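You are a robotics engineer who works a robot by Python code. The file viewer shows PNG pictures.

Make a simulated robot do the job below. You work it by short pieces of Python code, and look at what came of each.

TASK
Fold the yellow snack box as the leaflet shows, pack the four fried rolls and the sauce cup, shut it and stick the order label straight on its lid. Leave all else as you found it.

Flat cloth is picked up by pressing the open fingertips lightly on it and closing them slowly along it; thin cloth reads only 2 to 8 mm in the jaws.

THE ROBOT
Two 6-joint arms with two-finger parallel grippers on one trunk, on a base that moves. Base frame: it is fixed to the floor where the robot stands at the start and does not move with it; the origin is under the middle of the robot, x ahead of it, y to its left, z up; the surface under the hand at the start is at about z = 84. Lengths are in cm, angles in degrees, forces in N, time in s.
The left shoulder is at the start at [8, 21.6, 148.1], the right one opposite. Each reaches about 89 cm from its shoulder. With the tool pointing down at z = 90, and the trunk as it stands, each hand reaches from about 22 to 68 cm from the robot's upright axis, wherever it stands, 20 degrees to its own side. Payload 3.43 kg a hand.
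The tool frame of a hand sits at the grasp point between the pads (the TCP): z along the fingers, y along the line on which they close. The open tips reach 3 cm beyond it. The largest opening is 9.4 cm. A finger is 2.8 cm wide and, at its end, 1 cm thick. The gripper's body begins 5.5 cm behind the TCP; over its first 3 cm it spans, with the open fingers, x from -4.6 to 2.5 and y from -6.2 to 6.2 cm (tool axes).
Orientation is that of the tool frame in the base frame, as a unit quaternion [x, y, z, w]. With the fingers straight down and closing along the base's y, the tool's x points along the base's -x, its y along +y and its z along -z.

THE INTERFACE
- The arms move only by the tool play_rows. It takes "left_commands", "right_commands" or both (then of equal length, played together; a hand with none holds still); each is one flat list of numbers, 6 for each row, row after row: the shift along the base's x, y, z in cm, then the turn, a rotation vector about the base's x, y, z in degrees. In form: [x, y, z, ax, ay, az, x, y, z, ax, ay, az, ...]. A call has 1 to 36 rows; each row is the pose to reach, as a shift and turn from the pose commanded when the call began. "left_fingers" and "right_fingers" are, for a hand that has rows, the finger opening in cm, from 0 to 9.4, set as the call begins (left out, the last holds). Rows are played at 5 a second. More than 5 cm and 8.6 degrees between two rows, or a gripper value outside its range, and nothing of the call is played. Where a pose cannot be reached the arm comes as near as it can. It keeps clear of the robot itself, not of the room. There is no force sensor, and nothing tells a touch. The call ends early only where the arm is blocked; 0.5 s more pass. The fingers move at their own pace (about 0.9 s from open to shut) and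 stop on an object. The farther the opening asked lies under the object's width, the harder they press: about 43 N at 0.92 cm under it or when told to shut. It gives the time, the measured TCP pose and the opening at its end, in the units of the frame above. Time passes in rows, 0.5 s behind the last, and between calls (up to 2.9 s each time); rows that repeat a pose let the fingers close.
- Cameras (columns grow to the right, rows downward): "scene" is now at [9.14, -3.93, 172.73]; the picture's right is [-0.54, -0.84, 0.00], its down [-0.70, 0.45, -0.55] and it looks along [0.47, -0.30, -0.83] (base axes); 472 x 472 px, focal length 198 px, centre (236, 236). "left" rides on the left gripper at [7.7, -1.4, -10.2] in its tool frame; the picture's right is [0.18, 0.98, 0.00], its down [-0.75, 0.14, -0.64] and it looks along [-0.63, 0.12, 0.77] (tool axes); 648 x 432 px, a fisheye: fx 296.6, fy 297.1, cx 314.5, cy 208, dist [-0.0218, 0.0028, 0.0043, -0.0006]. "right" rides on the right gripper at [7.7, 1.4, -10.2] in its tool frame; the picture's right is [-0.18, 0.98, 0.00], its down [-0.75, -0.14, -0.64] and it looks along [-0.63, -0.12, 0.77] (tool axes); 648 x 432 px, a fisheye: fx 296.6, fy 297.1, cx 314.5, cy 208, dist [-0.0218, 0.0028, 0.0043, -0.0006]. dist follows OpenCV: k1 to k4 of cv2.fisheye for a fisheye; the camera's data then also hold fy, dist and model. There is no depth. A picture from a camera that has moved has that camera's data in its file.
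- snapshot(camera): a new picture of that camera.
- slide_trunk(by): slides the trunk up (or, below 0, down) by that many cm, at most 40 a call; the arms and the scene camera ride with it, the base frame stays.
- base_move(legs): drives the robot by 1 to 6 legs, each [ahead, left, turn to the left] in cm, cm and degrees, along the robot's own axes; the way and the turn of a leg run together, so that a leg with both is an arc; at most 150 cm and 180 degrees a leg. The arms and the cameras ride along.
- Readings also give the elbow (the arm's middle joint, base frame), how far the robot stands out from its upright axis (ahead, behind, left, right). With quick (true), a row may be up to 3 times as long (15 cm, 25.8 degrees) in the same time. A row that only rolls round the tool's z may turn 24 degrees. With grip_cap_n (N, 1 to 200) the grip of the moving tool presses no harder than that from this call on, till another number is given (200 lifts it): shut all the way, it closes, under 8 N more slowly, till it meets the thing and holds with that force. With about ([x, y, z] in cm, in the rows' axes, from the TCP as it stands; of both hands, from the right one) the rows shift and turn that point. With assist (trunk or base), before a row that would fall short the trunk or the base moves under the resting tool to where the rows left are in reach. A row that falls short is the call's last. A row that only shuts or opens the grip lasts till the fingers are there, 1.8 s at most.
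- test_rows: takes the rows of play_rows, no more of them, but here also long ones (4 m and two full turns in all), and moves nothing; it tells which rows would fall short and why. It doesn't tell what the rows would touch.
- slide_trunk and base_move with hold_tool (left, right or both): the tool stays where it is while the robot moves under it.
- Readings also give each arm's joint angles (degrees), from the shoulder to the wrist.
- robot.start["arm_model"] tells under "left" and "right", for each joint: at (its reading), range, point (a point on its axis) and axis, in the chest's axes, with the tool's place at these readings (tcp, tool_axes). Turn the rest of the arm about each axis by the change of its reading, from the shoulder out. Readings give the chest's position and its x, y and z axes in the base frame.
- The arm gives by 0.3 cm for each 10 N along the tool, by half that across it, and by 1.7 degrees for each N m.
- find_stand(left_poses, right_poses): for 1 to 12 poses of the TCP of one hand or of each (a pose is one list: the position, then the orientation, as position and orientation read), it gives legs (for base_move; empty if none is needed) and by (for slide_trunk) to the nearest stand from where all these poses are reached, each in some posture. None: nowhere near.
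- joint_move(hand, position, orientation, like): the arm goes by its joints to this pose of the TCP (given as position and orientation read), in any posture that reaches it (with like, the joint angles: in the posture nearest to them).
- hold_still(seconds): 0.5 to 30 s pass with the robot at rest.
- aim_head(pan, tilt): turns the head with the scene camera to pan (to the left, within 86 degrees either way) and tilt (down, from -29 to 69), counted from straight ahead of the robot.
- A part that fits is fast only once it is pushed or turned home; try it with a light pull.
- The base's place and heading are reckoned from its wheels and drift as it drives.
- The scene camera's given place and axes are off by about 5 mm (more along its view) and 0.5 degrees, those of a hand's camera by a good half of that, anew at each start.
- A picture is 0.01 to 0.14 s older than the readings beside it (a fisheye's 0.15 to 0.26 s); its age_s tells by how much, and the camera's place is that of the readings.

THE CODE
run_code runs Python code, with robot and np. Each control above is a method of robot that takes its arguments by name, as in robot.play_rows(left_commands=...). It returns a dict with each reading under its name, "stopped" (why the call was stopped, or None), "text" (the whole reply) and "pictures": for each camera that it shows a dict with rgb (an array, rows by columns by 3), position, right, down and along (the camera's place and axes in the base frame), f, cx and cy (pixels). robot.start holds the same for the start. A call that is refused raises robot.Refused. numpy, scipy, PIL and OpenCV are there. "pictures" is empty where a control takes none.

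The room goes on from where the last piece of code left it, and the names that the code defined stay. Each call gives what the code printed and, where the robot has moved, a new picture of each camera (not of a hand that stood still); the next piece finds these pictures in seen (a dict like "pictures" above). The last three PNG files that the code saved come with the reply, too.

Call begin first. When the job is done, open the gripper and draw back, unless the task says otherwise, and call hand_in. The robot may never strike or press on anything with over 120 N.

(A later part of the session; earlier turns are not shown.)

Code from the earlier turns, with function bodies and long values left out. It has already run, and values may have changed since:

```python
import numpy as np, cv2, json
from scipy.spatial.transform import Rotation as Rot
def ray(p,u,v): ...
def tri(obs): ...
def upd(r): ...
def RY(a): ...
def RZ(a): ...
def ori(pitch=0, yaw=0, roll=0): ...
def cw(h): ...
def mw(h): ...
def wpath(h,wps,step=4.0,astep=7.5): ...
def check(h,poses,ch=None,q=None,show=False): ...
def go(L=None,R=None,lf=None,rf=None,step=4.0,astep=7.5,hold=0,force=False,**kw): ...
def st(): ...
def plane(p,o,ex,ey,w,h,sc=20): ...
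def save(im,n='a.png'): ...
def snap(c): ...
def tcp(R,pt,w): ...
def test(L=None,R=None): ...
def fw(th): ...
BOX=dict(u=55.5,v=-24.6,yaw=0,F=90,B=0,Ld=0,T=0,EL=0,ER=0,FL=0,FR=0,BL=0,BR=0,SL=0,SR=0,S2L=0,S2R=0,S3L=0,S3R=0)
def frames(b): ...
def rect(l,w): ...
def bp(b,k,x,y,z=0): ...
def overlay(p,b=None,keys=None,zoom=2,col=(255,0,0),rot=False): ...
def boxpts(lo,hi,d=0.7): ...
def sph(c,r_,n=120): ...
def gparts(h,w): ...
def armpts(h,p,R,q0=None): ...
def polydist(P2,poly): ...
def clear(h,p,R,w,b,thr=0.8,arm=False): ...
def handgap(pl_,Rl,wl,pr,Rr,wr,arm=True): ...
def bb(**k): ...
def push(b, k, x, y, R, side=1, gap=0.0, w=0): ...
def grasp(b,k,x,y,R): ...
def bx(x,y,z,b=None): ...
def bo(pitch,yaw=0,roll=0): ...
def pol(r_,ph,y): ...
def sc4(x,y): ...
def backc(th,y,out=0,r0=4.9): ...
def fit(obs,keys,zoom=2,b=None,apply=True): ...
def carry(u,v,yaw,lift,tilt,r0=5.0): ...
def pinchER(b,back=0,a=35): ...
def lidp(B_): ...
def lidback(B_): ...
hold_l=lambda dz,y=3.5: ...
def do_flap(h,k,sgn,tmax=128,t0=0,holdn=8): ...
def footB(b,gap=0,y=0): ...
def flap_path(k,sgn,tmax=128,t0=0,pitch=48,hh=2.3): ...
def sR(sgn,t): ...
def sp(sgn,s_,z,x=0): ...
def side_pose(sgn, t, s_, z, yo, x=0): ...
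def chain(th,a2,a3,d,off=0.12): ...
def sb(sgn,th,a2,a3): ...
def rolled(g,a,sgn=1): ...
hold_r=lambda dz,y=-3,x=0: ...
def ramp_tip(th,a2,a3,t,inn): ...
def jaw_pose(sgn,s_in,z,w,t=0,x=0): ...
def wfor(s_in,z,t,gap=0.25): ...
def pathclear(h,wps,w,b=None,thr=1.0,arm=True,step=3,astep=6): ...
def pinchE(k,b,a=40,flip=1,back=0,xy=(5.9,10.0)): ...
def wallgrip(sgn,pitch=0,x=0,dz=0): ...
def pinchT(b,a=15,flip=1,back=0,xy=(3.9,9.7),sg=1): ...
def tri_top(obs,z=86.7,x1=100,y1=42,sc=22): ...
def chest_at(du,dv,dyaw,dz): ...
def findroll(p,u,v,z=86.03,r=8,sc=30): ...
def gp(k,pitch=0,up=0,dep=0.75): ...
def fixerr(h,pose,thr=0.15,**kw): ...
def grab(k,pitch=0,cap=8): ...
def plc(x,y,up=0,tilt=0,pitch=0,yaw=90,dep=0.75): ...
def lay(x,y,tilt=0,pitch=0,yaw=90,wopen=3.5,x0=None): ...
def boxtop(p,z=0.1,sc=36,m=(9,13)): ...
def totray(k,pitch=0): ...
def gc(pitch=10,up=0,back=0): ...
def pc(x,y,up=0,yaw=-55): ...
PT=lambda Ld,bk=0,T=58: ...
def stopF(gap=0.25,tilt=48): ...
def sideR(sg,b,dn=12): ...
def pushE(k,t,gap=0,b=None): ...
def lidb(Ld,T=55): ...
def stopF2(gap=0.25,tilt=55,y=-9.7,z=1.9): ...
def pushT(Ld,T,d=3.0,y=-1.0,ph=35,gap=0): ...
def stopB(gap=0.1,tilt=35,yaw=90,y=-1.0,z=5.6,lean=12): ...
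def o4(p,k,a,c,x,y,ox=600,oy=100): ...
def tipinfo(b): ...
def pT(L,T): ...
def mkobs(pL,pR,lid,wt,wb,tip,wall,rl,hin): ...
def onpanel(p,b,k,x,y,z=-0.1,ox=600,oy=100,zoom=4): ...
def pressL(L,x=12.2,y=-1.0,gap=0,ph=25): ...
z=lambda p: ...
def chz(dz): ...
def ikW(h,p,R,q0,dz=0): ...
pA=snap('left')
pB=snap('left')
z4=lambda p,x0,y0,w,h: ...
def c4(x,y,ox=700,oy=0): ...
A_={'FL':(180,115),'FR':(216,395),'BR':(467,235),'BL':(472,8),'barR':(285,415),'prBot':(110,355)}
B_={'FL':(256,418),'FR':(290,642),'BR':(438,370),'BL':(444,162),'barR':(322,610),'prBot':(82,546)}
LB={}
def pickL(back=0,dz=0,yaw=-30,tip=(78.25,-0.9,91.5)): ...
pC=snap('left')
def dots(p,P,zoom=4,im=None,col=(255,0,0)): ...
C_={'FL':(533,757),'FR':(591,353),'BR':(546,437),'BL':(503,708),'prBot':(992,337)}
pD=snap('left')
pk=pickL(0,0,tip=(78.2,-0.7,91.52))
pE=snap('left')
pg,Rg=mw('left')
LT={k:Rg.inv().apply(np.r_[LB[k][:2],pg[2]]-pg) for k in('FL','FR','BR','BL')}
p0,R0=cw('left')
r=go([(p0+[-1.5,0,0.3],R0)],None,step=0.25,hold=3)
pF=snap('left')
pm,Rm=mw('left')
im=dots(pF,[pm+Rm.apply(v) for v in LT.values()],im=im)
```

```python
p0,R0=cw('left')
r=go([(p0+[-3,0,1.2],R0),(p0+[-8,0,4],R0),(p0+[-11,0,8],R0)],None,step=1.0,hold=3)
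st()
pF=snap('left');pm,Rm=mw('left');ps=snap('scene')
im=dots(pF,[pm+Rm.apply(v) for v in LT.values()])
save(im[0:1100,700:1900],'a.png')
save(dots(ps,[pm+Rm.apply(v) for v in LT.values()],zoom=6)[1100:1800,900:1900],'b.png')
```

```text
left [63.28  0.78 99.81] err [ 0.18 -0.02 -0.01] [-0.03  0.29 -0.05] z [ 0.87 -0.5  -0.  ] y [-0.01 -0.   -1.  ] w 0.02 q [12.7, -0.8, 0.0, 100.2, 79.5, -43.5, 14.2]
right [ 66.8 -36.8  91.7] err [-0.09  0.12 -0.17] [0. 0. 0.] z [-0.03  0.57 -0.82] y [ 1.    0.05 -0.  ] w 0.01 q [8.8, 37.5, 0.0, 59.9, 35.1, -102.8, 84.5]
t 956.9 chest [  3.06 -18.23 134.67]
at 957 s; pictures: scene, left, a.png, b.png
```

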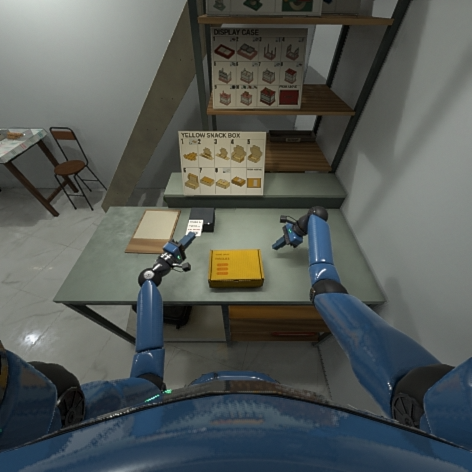

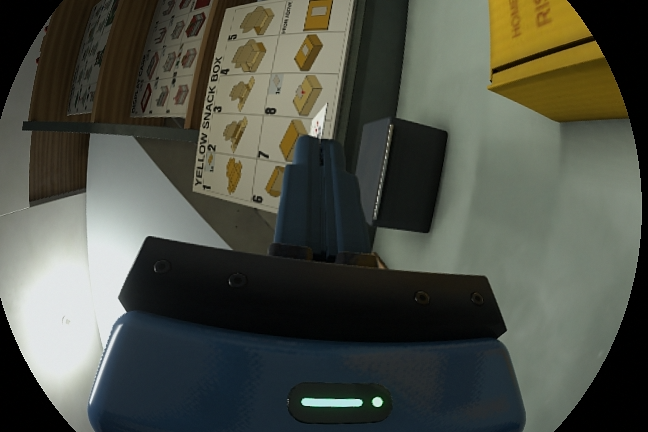

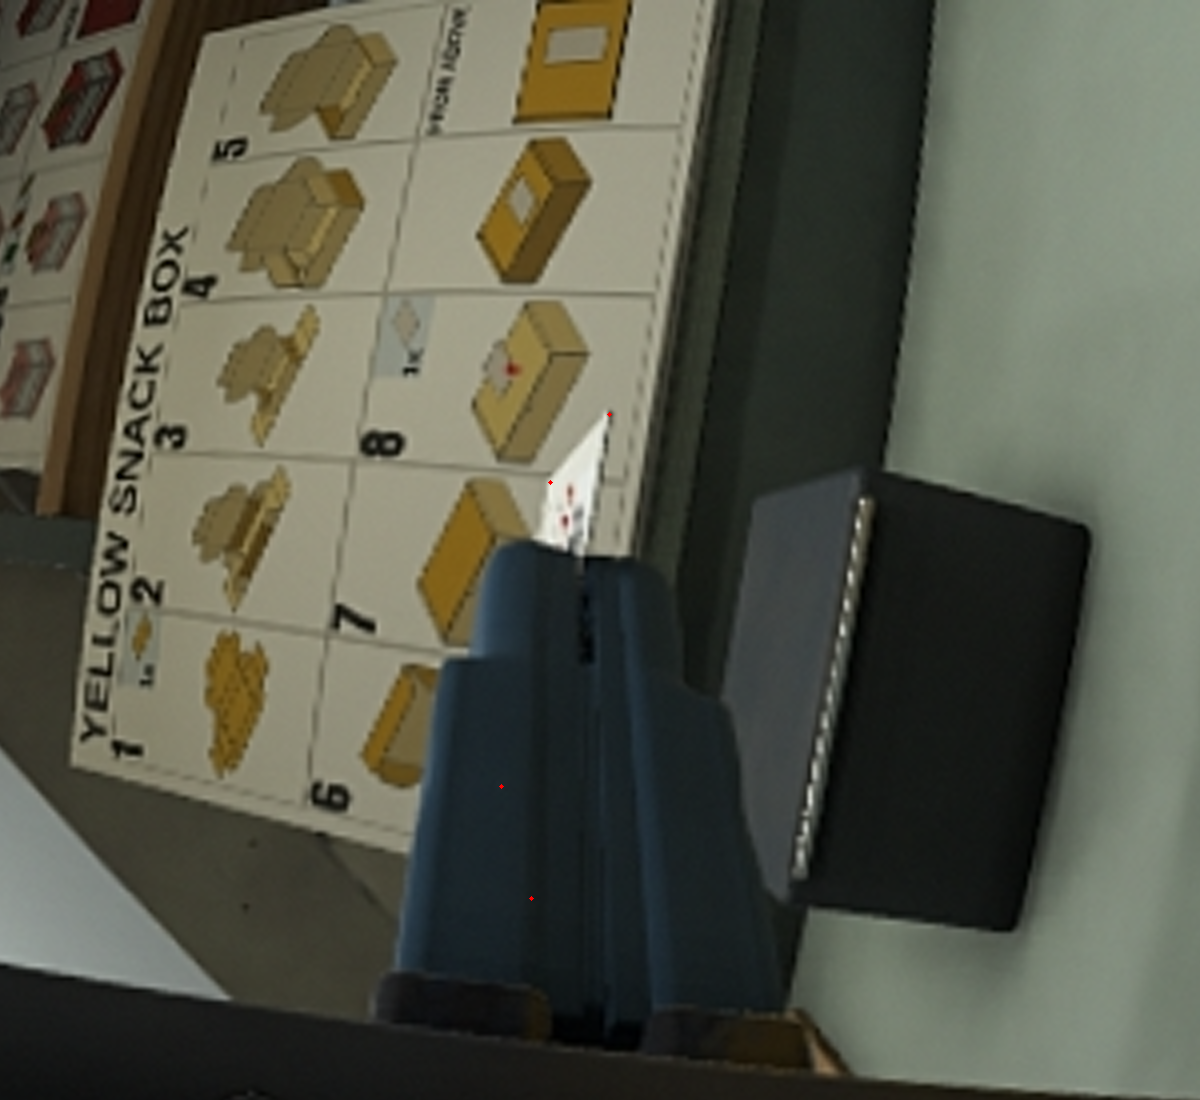

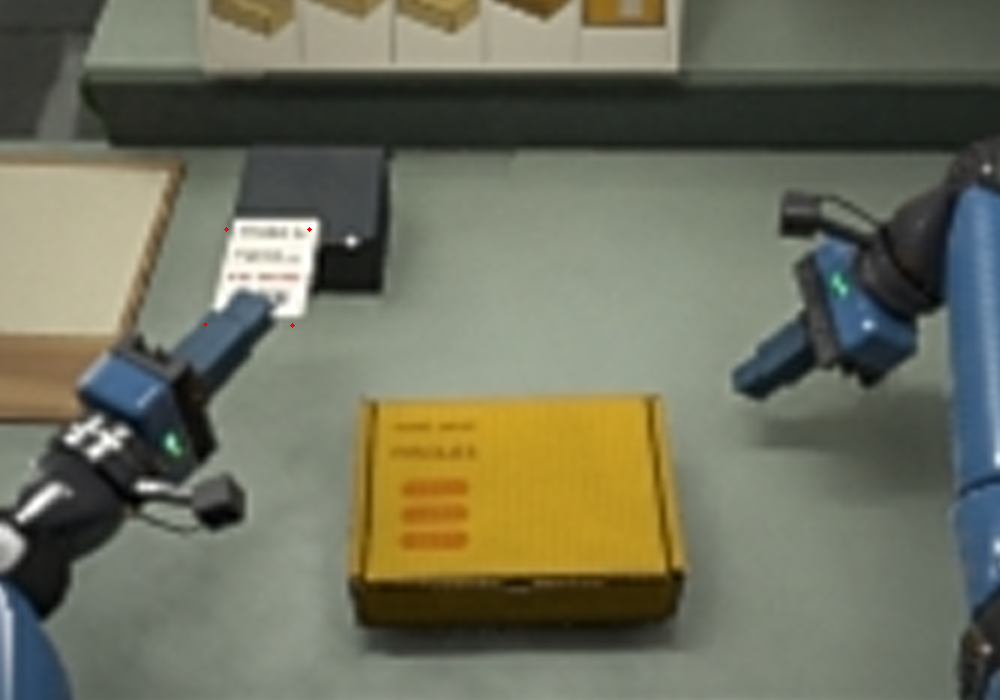

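```python
P=np.array([LT[k] for k in('FL','FR','BR','BL')]);cen=P.mean(0)
ex=(P[2]+P[3]-P[0]-P[1]);ex/=np.linalg.norm(ex);ez=np.array([0,-1.,0]);ex=ex-ez*(ex@ez);ex/=np.linalg.norm(ex);ey=np.cross(ez,ex)
print(cen,ex,ey)
LAB=dict(c=cen*[1,0,1],R=Rot.from_matrix(np.stack([ex,ey,ez],1)))
LC=np.array([[-4.5,3,0],[-4.5,-3,0],[4.5,-3,0],[4.5,3,0]])
def labW(pose=None):
    p,R_=pose or mw('left');return p+R_.apply(LAB['c']+LAB['R'].apply(LC))
def lidz(x): return bp(BOX,'Ld',7.1-x,0,-0.1)[2]
def placeL(h,tilt=10,x=0.1,y=-1.9,dyaw=0):
    Rl=RZ(BOX['yaw']+dyaw)*RY(tilt);R_=Rl*LAB['R'].inv()
    far=bx(x+4.5,y,0);far[2]=lidz(x+4.5)+h
    return (far-R_.apply(LAB['c']+LAB['R'].apply([4.5,0,0])),R_)
for t in (8,10,12): print(t,placeL(0,t)[0].round(2),clear('left',*placeL(0,t),0.02,BOX,1.5,True),clear('left',*placeL(0,t),0.6,BOX,0.6,True))
wpL=[(np.array([54,-8,102.]),placeL(5,16)[1]),placeL(5,16),placeL(1.5,11)]
wpR=[(np.array([63,-35,95.]),ori(45,93,180)),(np.array([58.5,-31.5,96.]),ori(50,93,180))]
print(check('left',wpath('left',wpL,2,4)),check('right',wpath('right',wpR)),pathclear('left',wpL,0,thr=2),pathclear('right',wpR,0,thr=2),handgap(*wpL[-1],0,*wpR[-1],0))
test(wpL,wpR)
```

```text
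[-1.6  -0.02  5.34] [-0.49  0.    0.87] [-0.87 -0.   -0.49]
8 [ 52.21 -18.96  92.38] {'f+:F': 0.4, 'f+:Ld': 0.1, 'f+:T': 0.5, 'f-:Ld': 1.1, 'body:F': 0.9} {'f+:F': 0.1, 'f+:Ld': -0.1, 'f+:T': 0.2}
10 [ 52.26 -18.96  92.72] {'f+:F': 0.8, 'f+:Ld': 0.3, 'f+:T': 0.9, 'f-:Ld': 1.3, 'body:F': 1.1} {'f+:F': 0.5, 'f+:Ld': 0.0}
12 [ 52.33 -18.95  93.06] {'f+:F': 1.2, 'f+:Ld': 0.5, 'f+:T': 1.3, 'body:F': 1.4} {'f+:Ld': 0.2}
(np.float64(4.537521140423453e-10), np.float64(8.004386007913624), array([-29.62, -14.16,   0.  , 109.31, -11.44, -15.  , 107.01])) (np.float64(3.887095594523021e-06), np.float64(6.6691835519209945), array([   8.64,   22.98,    0.  ,   85.23,   53.16, -110.39,   97.07])) {'f+:Ld': 1.9, 'body:F': 1.6} {} 7.4
every row is in reach
at 957 s; pictures: scene
```

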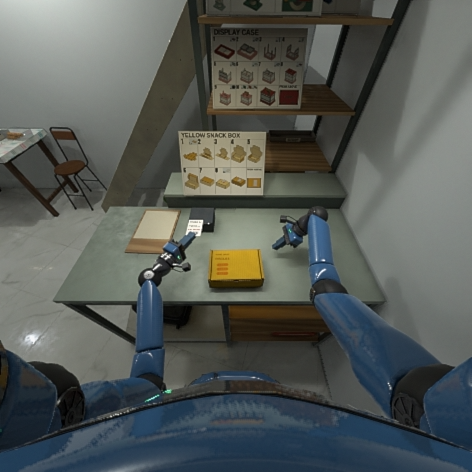

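```python
wpL[-1]=placeL(2.5,11)
r=go(wpL,wpR,step=2,astep=4,hold=2)
r=robot.hold_still(seconds=0.8);upd(r)
st()
pL=snap('left');pR=snap('right')
save(dots(pR,labW(),zoom=3,im=overlay(pR,keys=['Ld','F'],zoom=3))[0:1000,200:1700],'a.png')
save(dots(pL,labW(),zoom=2,im=overlay(pL,keys=['Ld','F'],zoom=2)),'b.png')
```

```text
left [ 52.38 -18.9   95.29] err [ 0.09  0.05 -0.1 ] [0.01 0.19 0.04] z [ 0.88 -0.44 -0.17] y [-0.19 -0.01 -0.98] w 0.02 q [-29.6, -14.2, 0.0, 111.1, -10.6, -16.7, 106.2]
right [ 58.26 -31.54  95.98] err [-0.24 -0.04 -0.02] [-0.07  0.22 -0.5 ] z [-0.04  0.76 -0.64] y [ 1.    0.04 -0.  ] w 0.01 q [8.6, 22.4, 0.0, 86.2, 53.2, -110.3, 97.8]
t 961.3 chest [  3.04 -18.23 134.67]
at 961 s; pictures: scene, right, left, a.png, b.png
```

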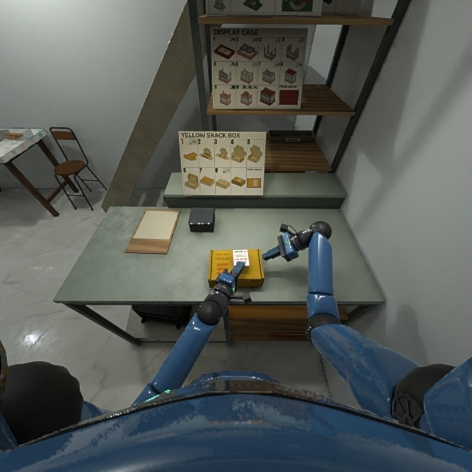

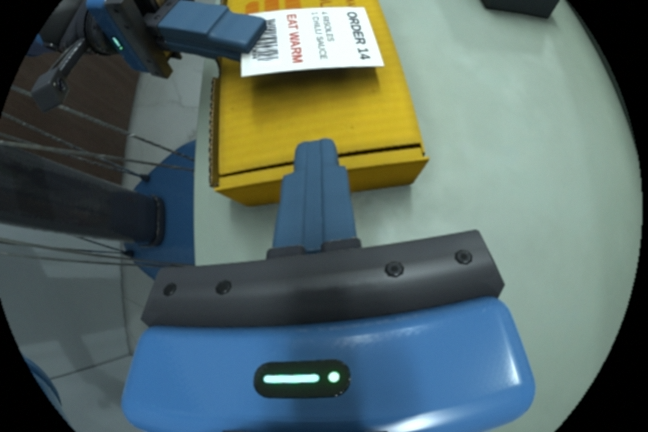

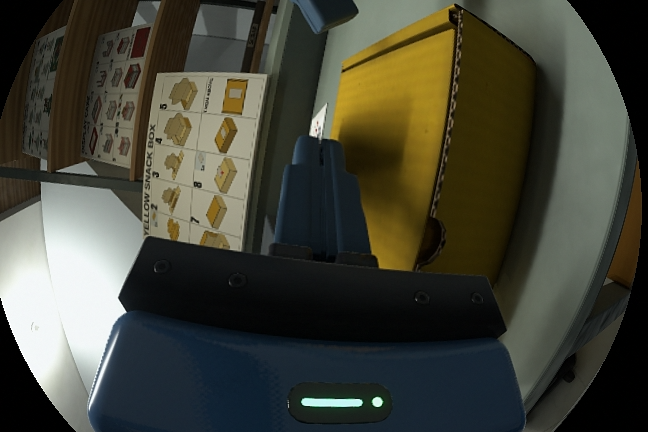

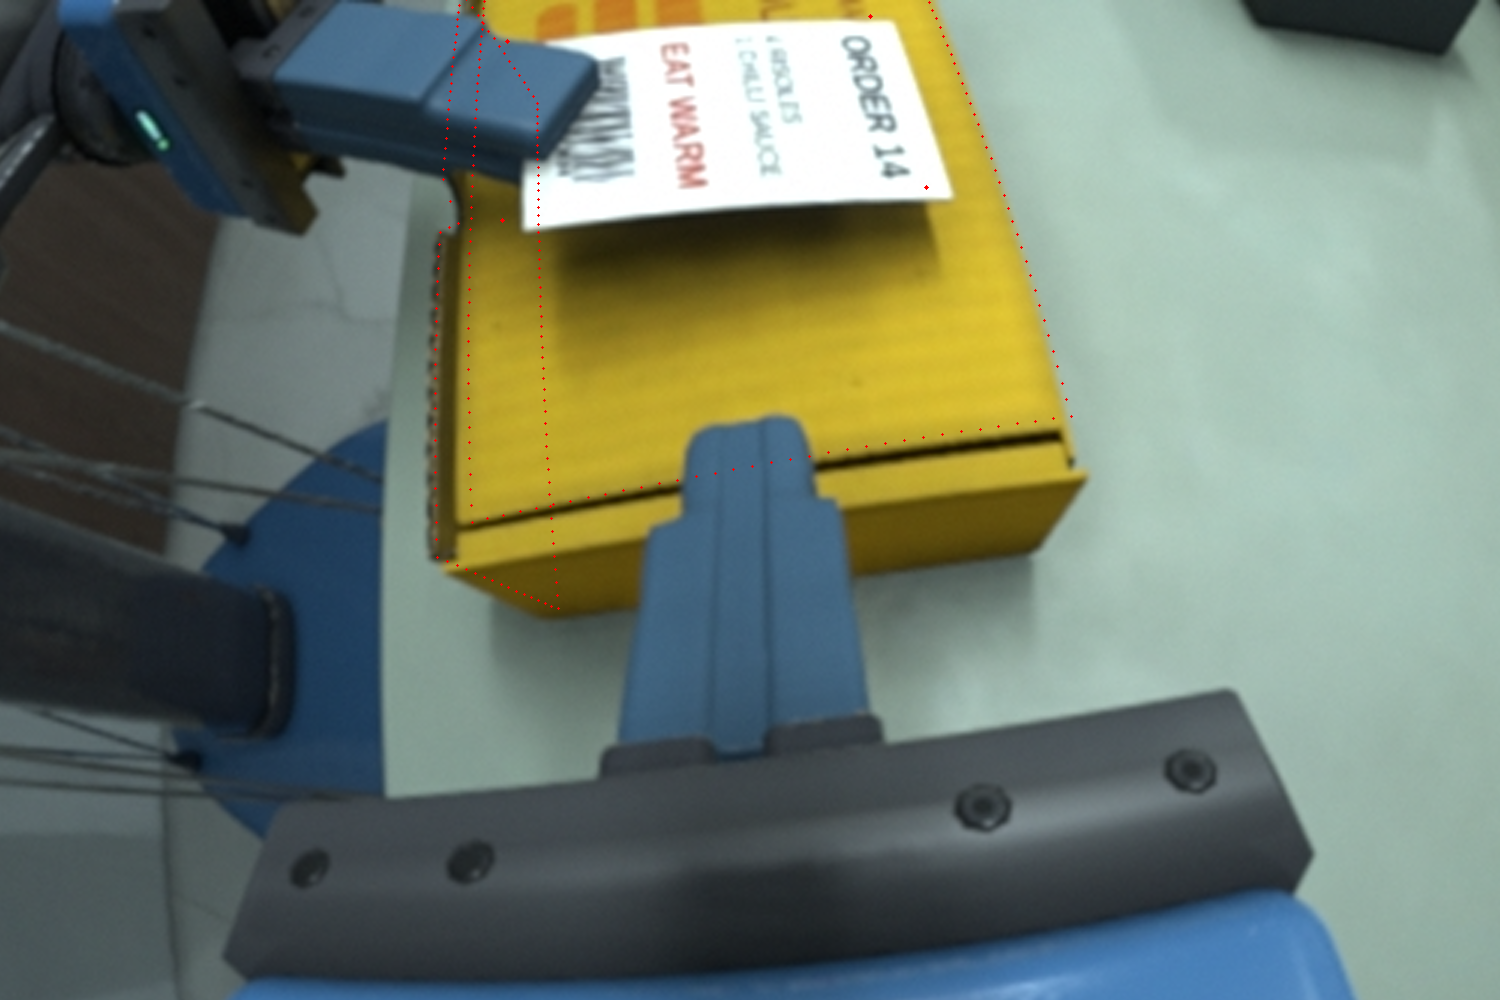

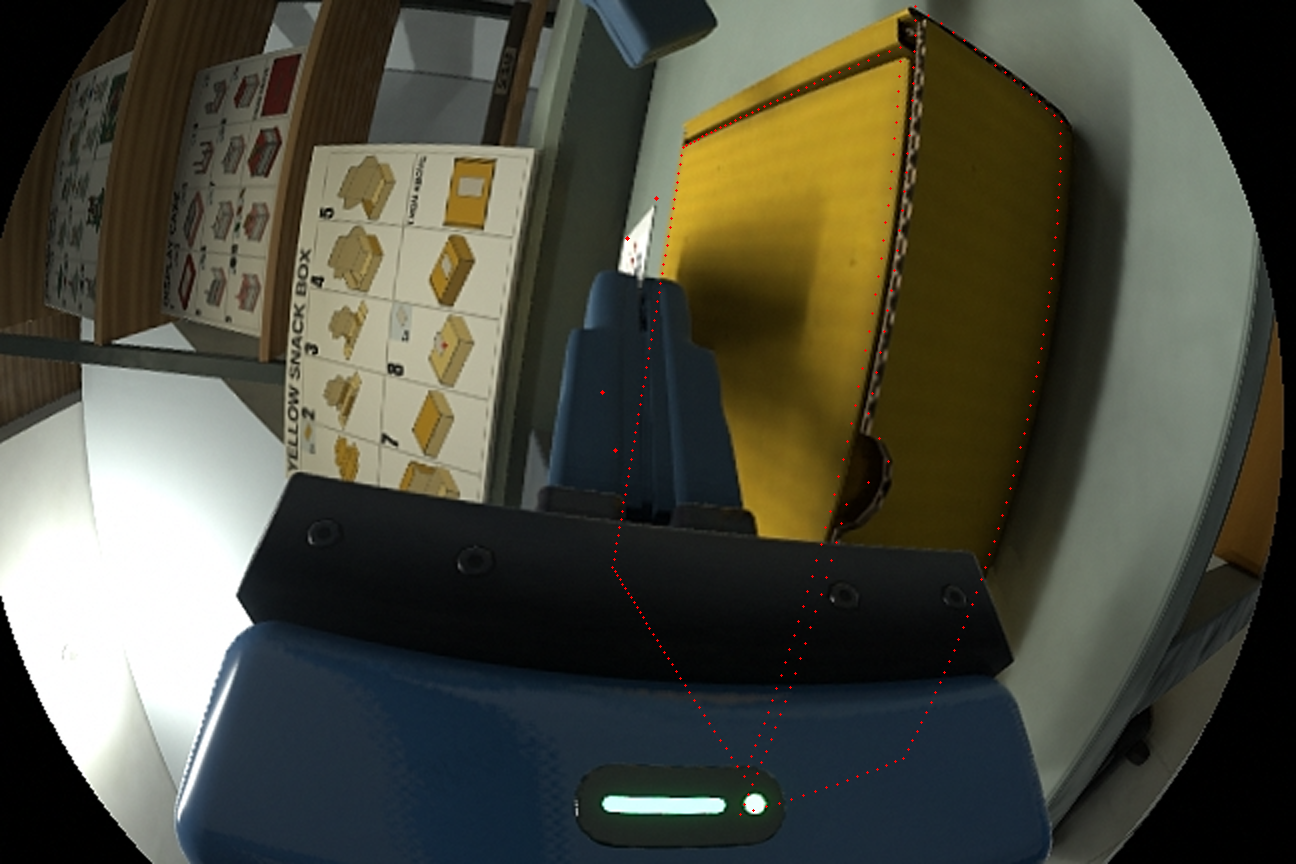

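```python
def c3(x,y,ox=200,oy=0): return ((x+ox+.5)/3-.5,(y+oy+.5)/3-.5)
def onplane(p,uv,o,n):
    d=ray(p,*uv);c=np.array(p['position']);return c+d*((o-c)@n)/(d@n)
def inbox(X): return (np.linalg.inv(frames(BOX)['base'])@np.r_[X,1])[:3]
W_=labW();n=np.cross(W_[3]-W_[0],W_[0]-W_[1]);n/=np.linalg.norm(n)
Q={k:onplane(pR,c3(*v),W_[0],n) for k,v in dict(FR=(522,231),BR=(953,198),BL=(892,21),FLe=(550,43)).items()}
for k,v in Q.items(): print(k,inbox(v).round(2))
print('model',[inbox(w).round(2) for w in W_])
Mi=frames(BOX)['Ld']
for k,v in dict(lidFR=(455,526),lidBR=(1060,429),front1=(456,350),front2=(460,200),back1=(1018,290),back2=(926,3),wallF=(443,571),wallB=(1087,476)).items():
    print(k,inbox(onplane(pR,c3(*v),bp(BOX,'Ld',0,0,-0.1),Mi[:3,2])).round(2))
```

```text
FR [-3.72 -5.23 10.87]
BR [ 5.22 -5.15  9.11]
BL [5.22 0.98 9.11]
FLe [-3.09  0.8  10.75]
model [array([-4.14,  1.14, 10.96]), array([-4.14, -4.86, 10.96]), array([ 4.69, -4.85,  9.21]), array([4.68, 1.15, 9.21])]
lidFR [-7.29 -9.75  6.6 ]
lidBR [  6.71 -10.01   6.89]
front1 [-7.19 -4.97  6.6 ]
front2 [-7.2   0.11  6.6 ]
back1 [ 6.63 -6.41  6.89]
back2 [6.93 4.18 6.9 ]
wallF [ -7.66 -10.79   6.59]
wallB [  7.05 -11.16   6.9 ]
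at 961 s; pictures: none, as the robot has not moved
```

```python
ADJ=dict(x=0.1-0.95,y=-1.9+0.1,dyaw=-1.0)
r=go([placeL(2.5,11,**ADJ),placeL(0.8,11,**ADJ)],None,step=0.6,astep=2,hold=2)
r=robot.hold_still(seconds=0.8);upd(r)
st()
pL=snap('left');pR=snap('right')
def rect(p,o,exx,eyy,hx,hy,sc=50):
    # image up = exx, image left = eyy
    return plane(p,o+hx*exx+hy*eyy,-eyy,-exx,2*hy,2*hx,sc).copy()
exb=bx(1,0,0)-bx(0,0,0);eyb=bx(0,1,0)-bx(0,0,0)
def rectlid(p,sc=50):
    M=frames(BOX)['Ld'];im=rect(p,bp(BOX,'Ld',7.06,0,-0.1),-M[:3,0],eyb,9,13,sc)
    for x in range(-8,9,1):
        for y in range(-12,13,1): cv2.circle(im,(int((13-y)*sc),int((9-x)*sc)),1,(255,0,0) if x*y else (0,0,255),-1)
    return im
save(rectlid(pR),'a.png')
save(cv2.resize(pR['rgb'],None,fx=3,fy=3,interpolation=cv2.INTER_CUBIC)[0:700,200:1500],'b.png')
save(dots(pL,labW(),zoom=4)[0:1100,900:2100],'c.png')
```

```text
left [ 51.41 -18.73  93.81] err [0.06 0.01 0.14] [-0.03  0.13  0.09] z [ 0.87 -0.46 -0.17] y [-0.19 -0.01 -0.98] w 0.02 q [-29.6, -15.7, 0.0, 109.7, -9.0, -13.8, 104.7]
right [ 58.26 -31.55  95.98] err [-0.24 -0.05 -0.02] [-0.07  0.22 -0.5 ] z [-0.04  0.76 -0.64] y [ 1.    0.04 -0.  ] w 0.01 q [8.6, 22.4, 0.0, 86.2, 53.2, -110.3, 97.8]
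t 963.5 chest [  3.04 -18.23 134.67]
at 964 s; pictures: scene, left, a.png, b.png, c.png
```

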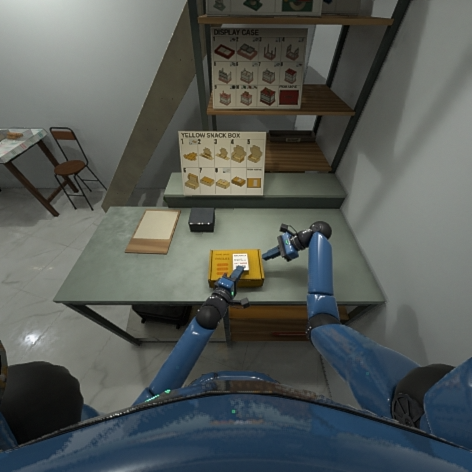

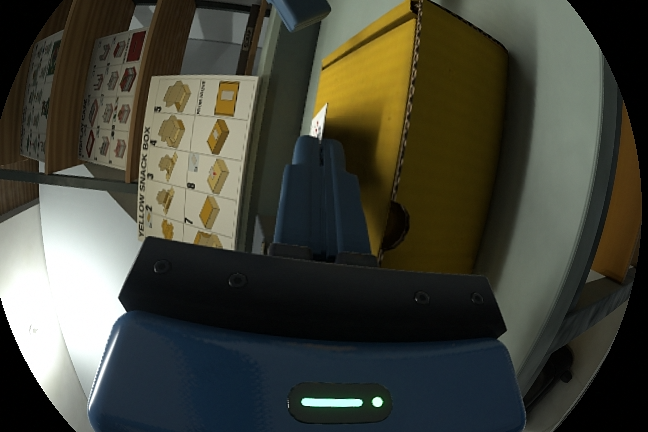

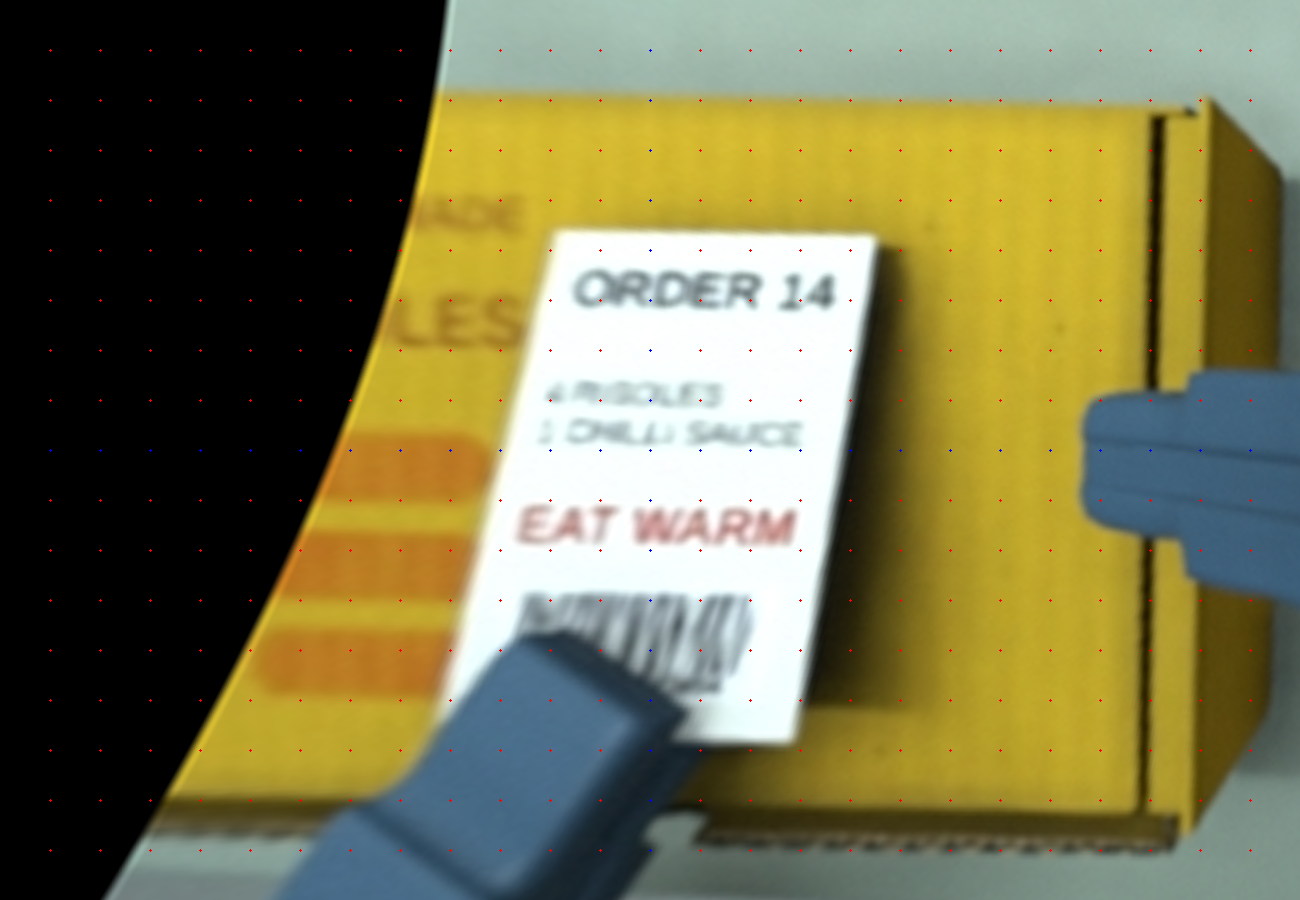

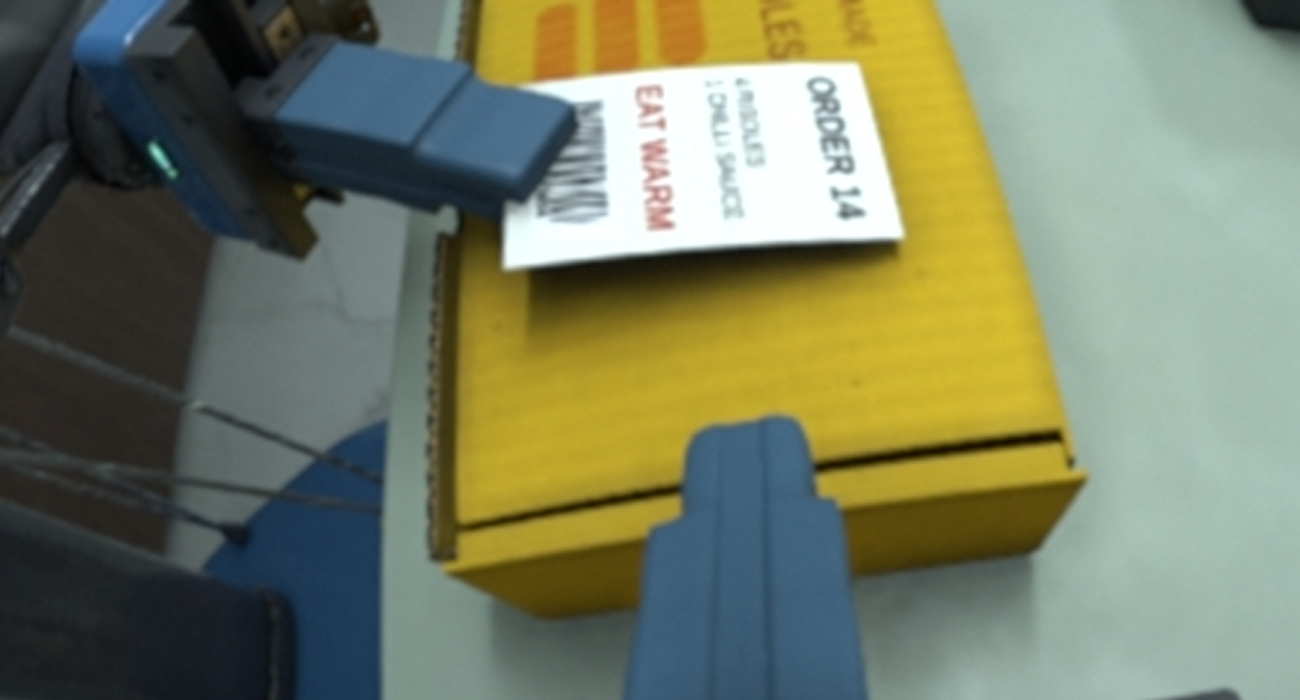

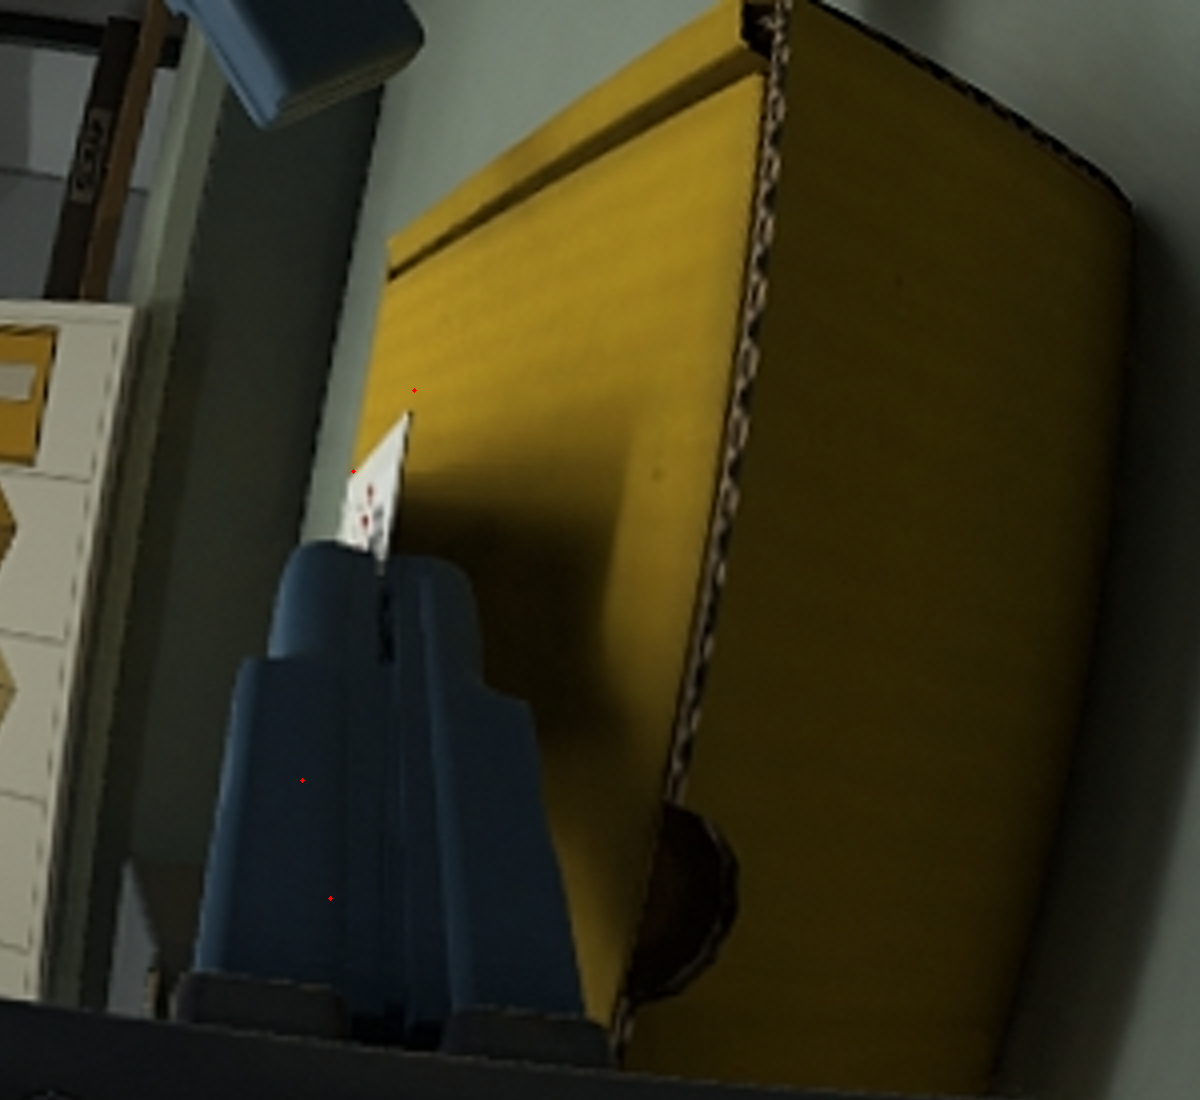

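```python
ADJ=dict(x=-0.85+0.25,y=-1.9,dyaw=-1.0)
def pinR(x,y,h,tilt=38):
    R_=RZ(-1.0)*bo(tilt,90,180);P_=bx(x,y,0);P_[2]=lidz(x)+h
    return (tcp(R_,[-1.4,0,3],P_),R_)
pl0=placeL(-0.1,10.5,**ADJ)
print(clear('left',*pl0,0.02,BOX,1.0),pinR(4.1,-2.1,0)[0].round(2),handgap(*pl0,0,*pinR(4.1,-2.1,0),0))
wpR=[pinR(4.1,-7,1.8),pinR(4.1,-2.1,1.5)]
print(check('right',wpath('right',wpR+[pinR(4.1,-2.1,0)])),pathclear('right',wpR,0,thr=2))
r=go([placeL(0.5,10.5,**ADJ)],wpR,step=1.5,astep=3,hold=2)
r=robot.hold_still(seconds=0.6);upd(r)
st()
pR0=snap('right')
r=go([pl0],None,step=0.2,hold=3)
st()
pL=snap('left');pR=snap('right')
save(rectlid(pR),'a.png')
save(np.hstack([z(pR0)[0:900,500:1300],z(pR)[0:900,500:1300]]),'b.png')
save(dots(pL,labW(),zoom=4)[0:1100,900:2100],'c.png')
```

```text
{'f+:F': 0.7, 'f+:Ld': 0.3, 'f+:T': 0.8} [ 61.64 -20.61  94.21] 5.5
(np.float64(7.918975632482205e-09), np.float64(6.756088046713664), array([  -7.38,   27.76,    0.  ,   79.74,   38.61, -100.65,  104.86])) {'f+:SR': 1.9, 'f+:S2R': 1.9, 'f+:S3R': 1.9, 'f-:SR': 1.9, 'f-:S2R': 1.9, 'f-:S3R': 1.9, 'f+:Ld': 1.5, 'f-:Ld': 1.5}
left [ 51.62 -18.95  93.33] err [ 0.03 -0.12  0.04] [-0.06  0.17  0.25] z [ 0.88 -0.45 -0.16] y [-0.18 -0.01 -0.98] w 0.02 q [-29.7, -15.2, 0.0, 108.3, -10.5, -12.5, 106.0]
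right [ 61.54 -20.51  95.55] err [-0.1   0.1  -0.16] [ 0.3  -0.25 -0.37] z [-0.02  0.62 -0.78] y [1.   0.03 0.  ] w 0.01 q [-7.5, 27.7, 0.0, 82.3, 39.0, -102.1, 106.8]
t 966.5 chest [  3.04 -18.23 134.67]
left [ 51.66 -19.01  92.77] err [ 0.07 -0.18  0.08] [0.05 0.05 0.24] z [ 0.88 -0.45 -0.16] y [-0.18 -0.01 -0.98] w 0.03 q [-29.7, -15.1, 0.0, 107.0, -11.5, -11.3, 106.9]
right [ 61.53 -20.51  95.55] err [-0.11  0.1  -0.16] [ 0.3  -0.25 -0.37] z [-0.02  0.62 -0.78] y [1.   0.03 0.  ] w 0.01 q [-7.5, 27.7, 0.0, 82.3, 39.0, -102.1, 106.8]
t 967.8 chest [  3.02 -18.24 134.67]
at 968 s; pictures: scene, right, left, a.png, b.png, c.png
```

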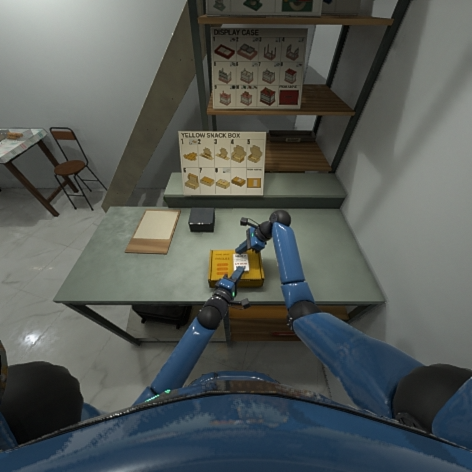

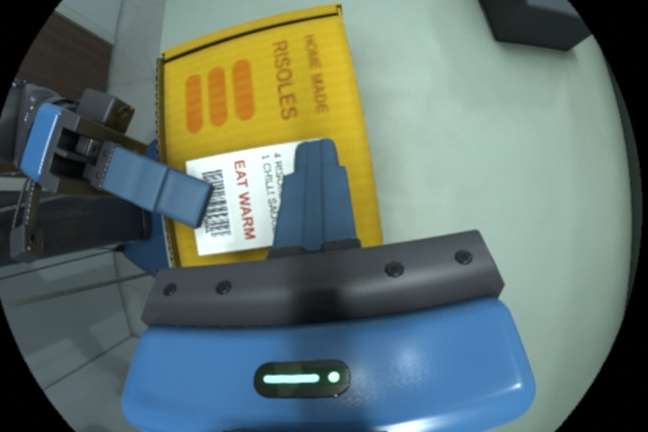

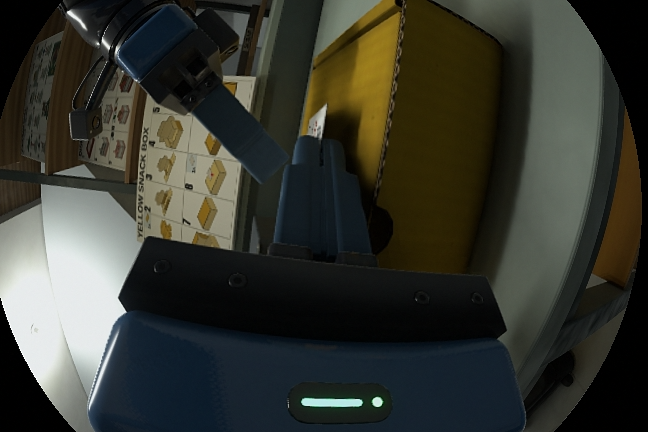

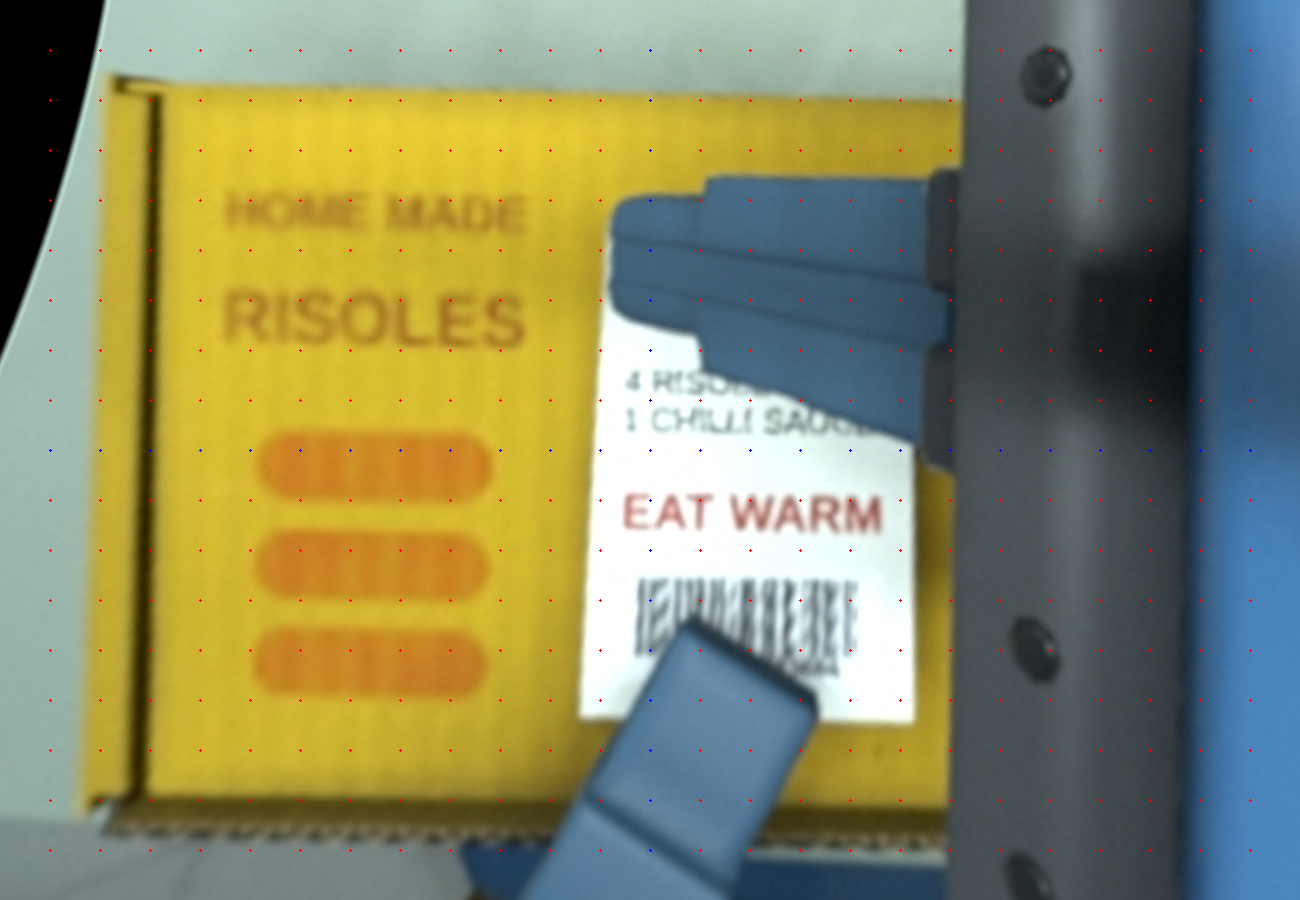

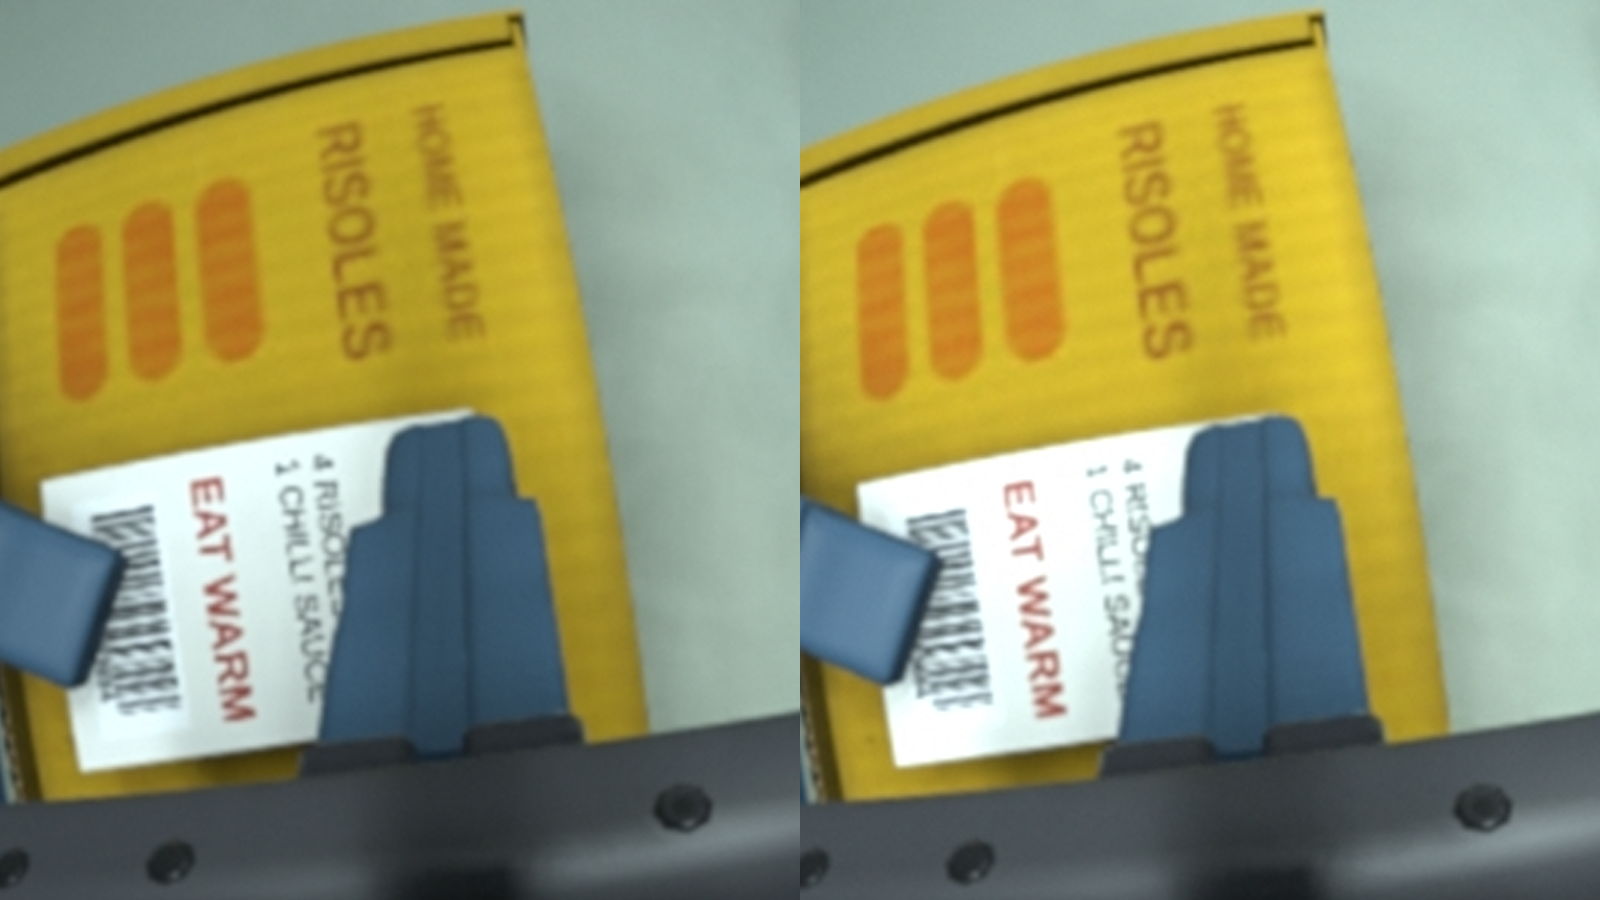

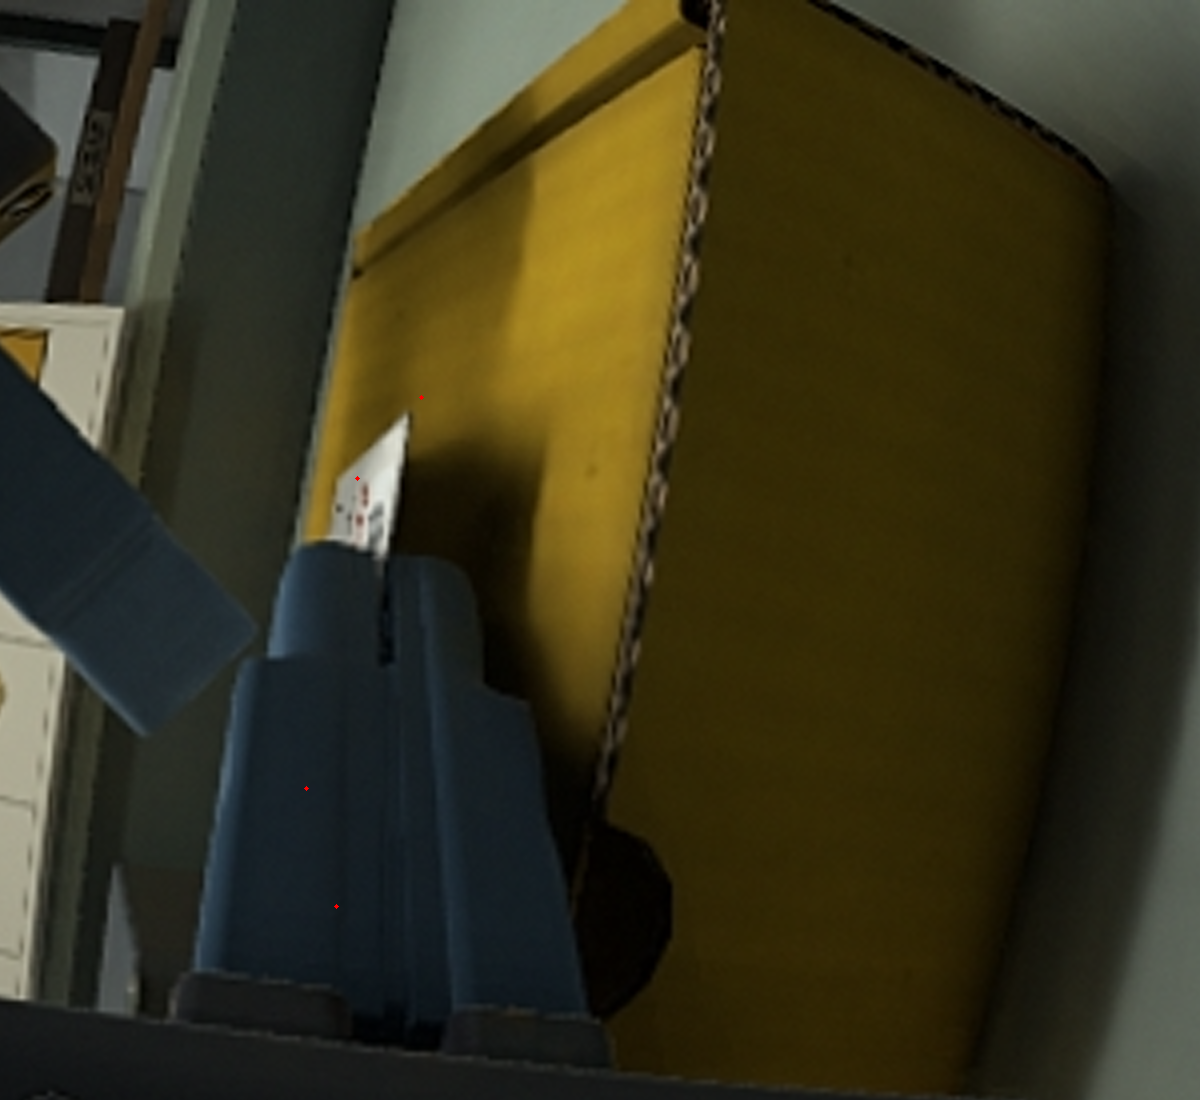

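```python
r=go(None,[pinR(4.05,-2.1,0.6),pinR(4.05,-2.1,0.2)],step=0.3,hold=3)
st()
pL1=snap('left')
r=go([(pl0[0]+[0,0,0.12],pl0[1])],None,lf=0.7,hold=6)
st()
pL=snap('left');pR=snap('right')
save(rectlid(pR),'a.png')
save(np.hstack([z4(pL1,900,200,700,900),z4(pL,900,200,700,900)]),'b.png')
```

```text
left [ 51.66 -19.    92.76] err [ 0.07 -0.17  0.07] [0.05 0.05 0.24] z [ 0.88 -0.45 -0.16] y [-0.18 -0.01 -0.98] w 0.03 q [-29.7, -15.1, 0.0, 106.9, -11.5, -11.3, 106.9]
right [ 61.54 -20.61  94.4 ] err [-0.05  0.01 -0.01] [ 0.3  -0.25 -0.37] z [-0.02  0.62 -0.78] y [1.   0.03 0.  ] w 0.01 q [-7.4, 27.2, 0.0, 81.1, 38.9, -100.7, 105.5]
t 969.7 chest [  3.   -18.23 134.68]
left [ 51.61 -18.98  92.79] err [ 0.02 -0.16 -0.02] [0.05 0.05 0.24] z [ 0.88 -0.45 -0.16] y [-0.18 -0.01 -0.98] w 0.64 q [-29.7, -15.1, 0.0, 107.1, -11.6, -11.4, 107.0]
right [ 61.54 -20.61  94.35] err [-0.05  0.01 -0.06] [ 0.38 -0.13 -0.43] z [-0.02  0.62 -0.78] y [1.   0.03 0.  ] w 0.01 q [-7.4, 27.2, 0.0, 81.0, 38.9, -100.7, 105.5]
t 971.2 chest [  3.01 -18.22 134.67]
at 971 s; pictures: scene, right, left, a.png, b.png
```

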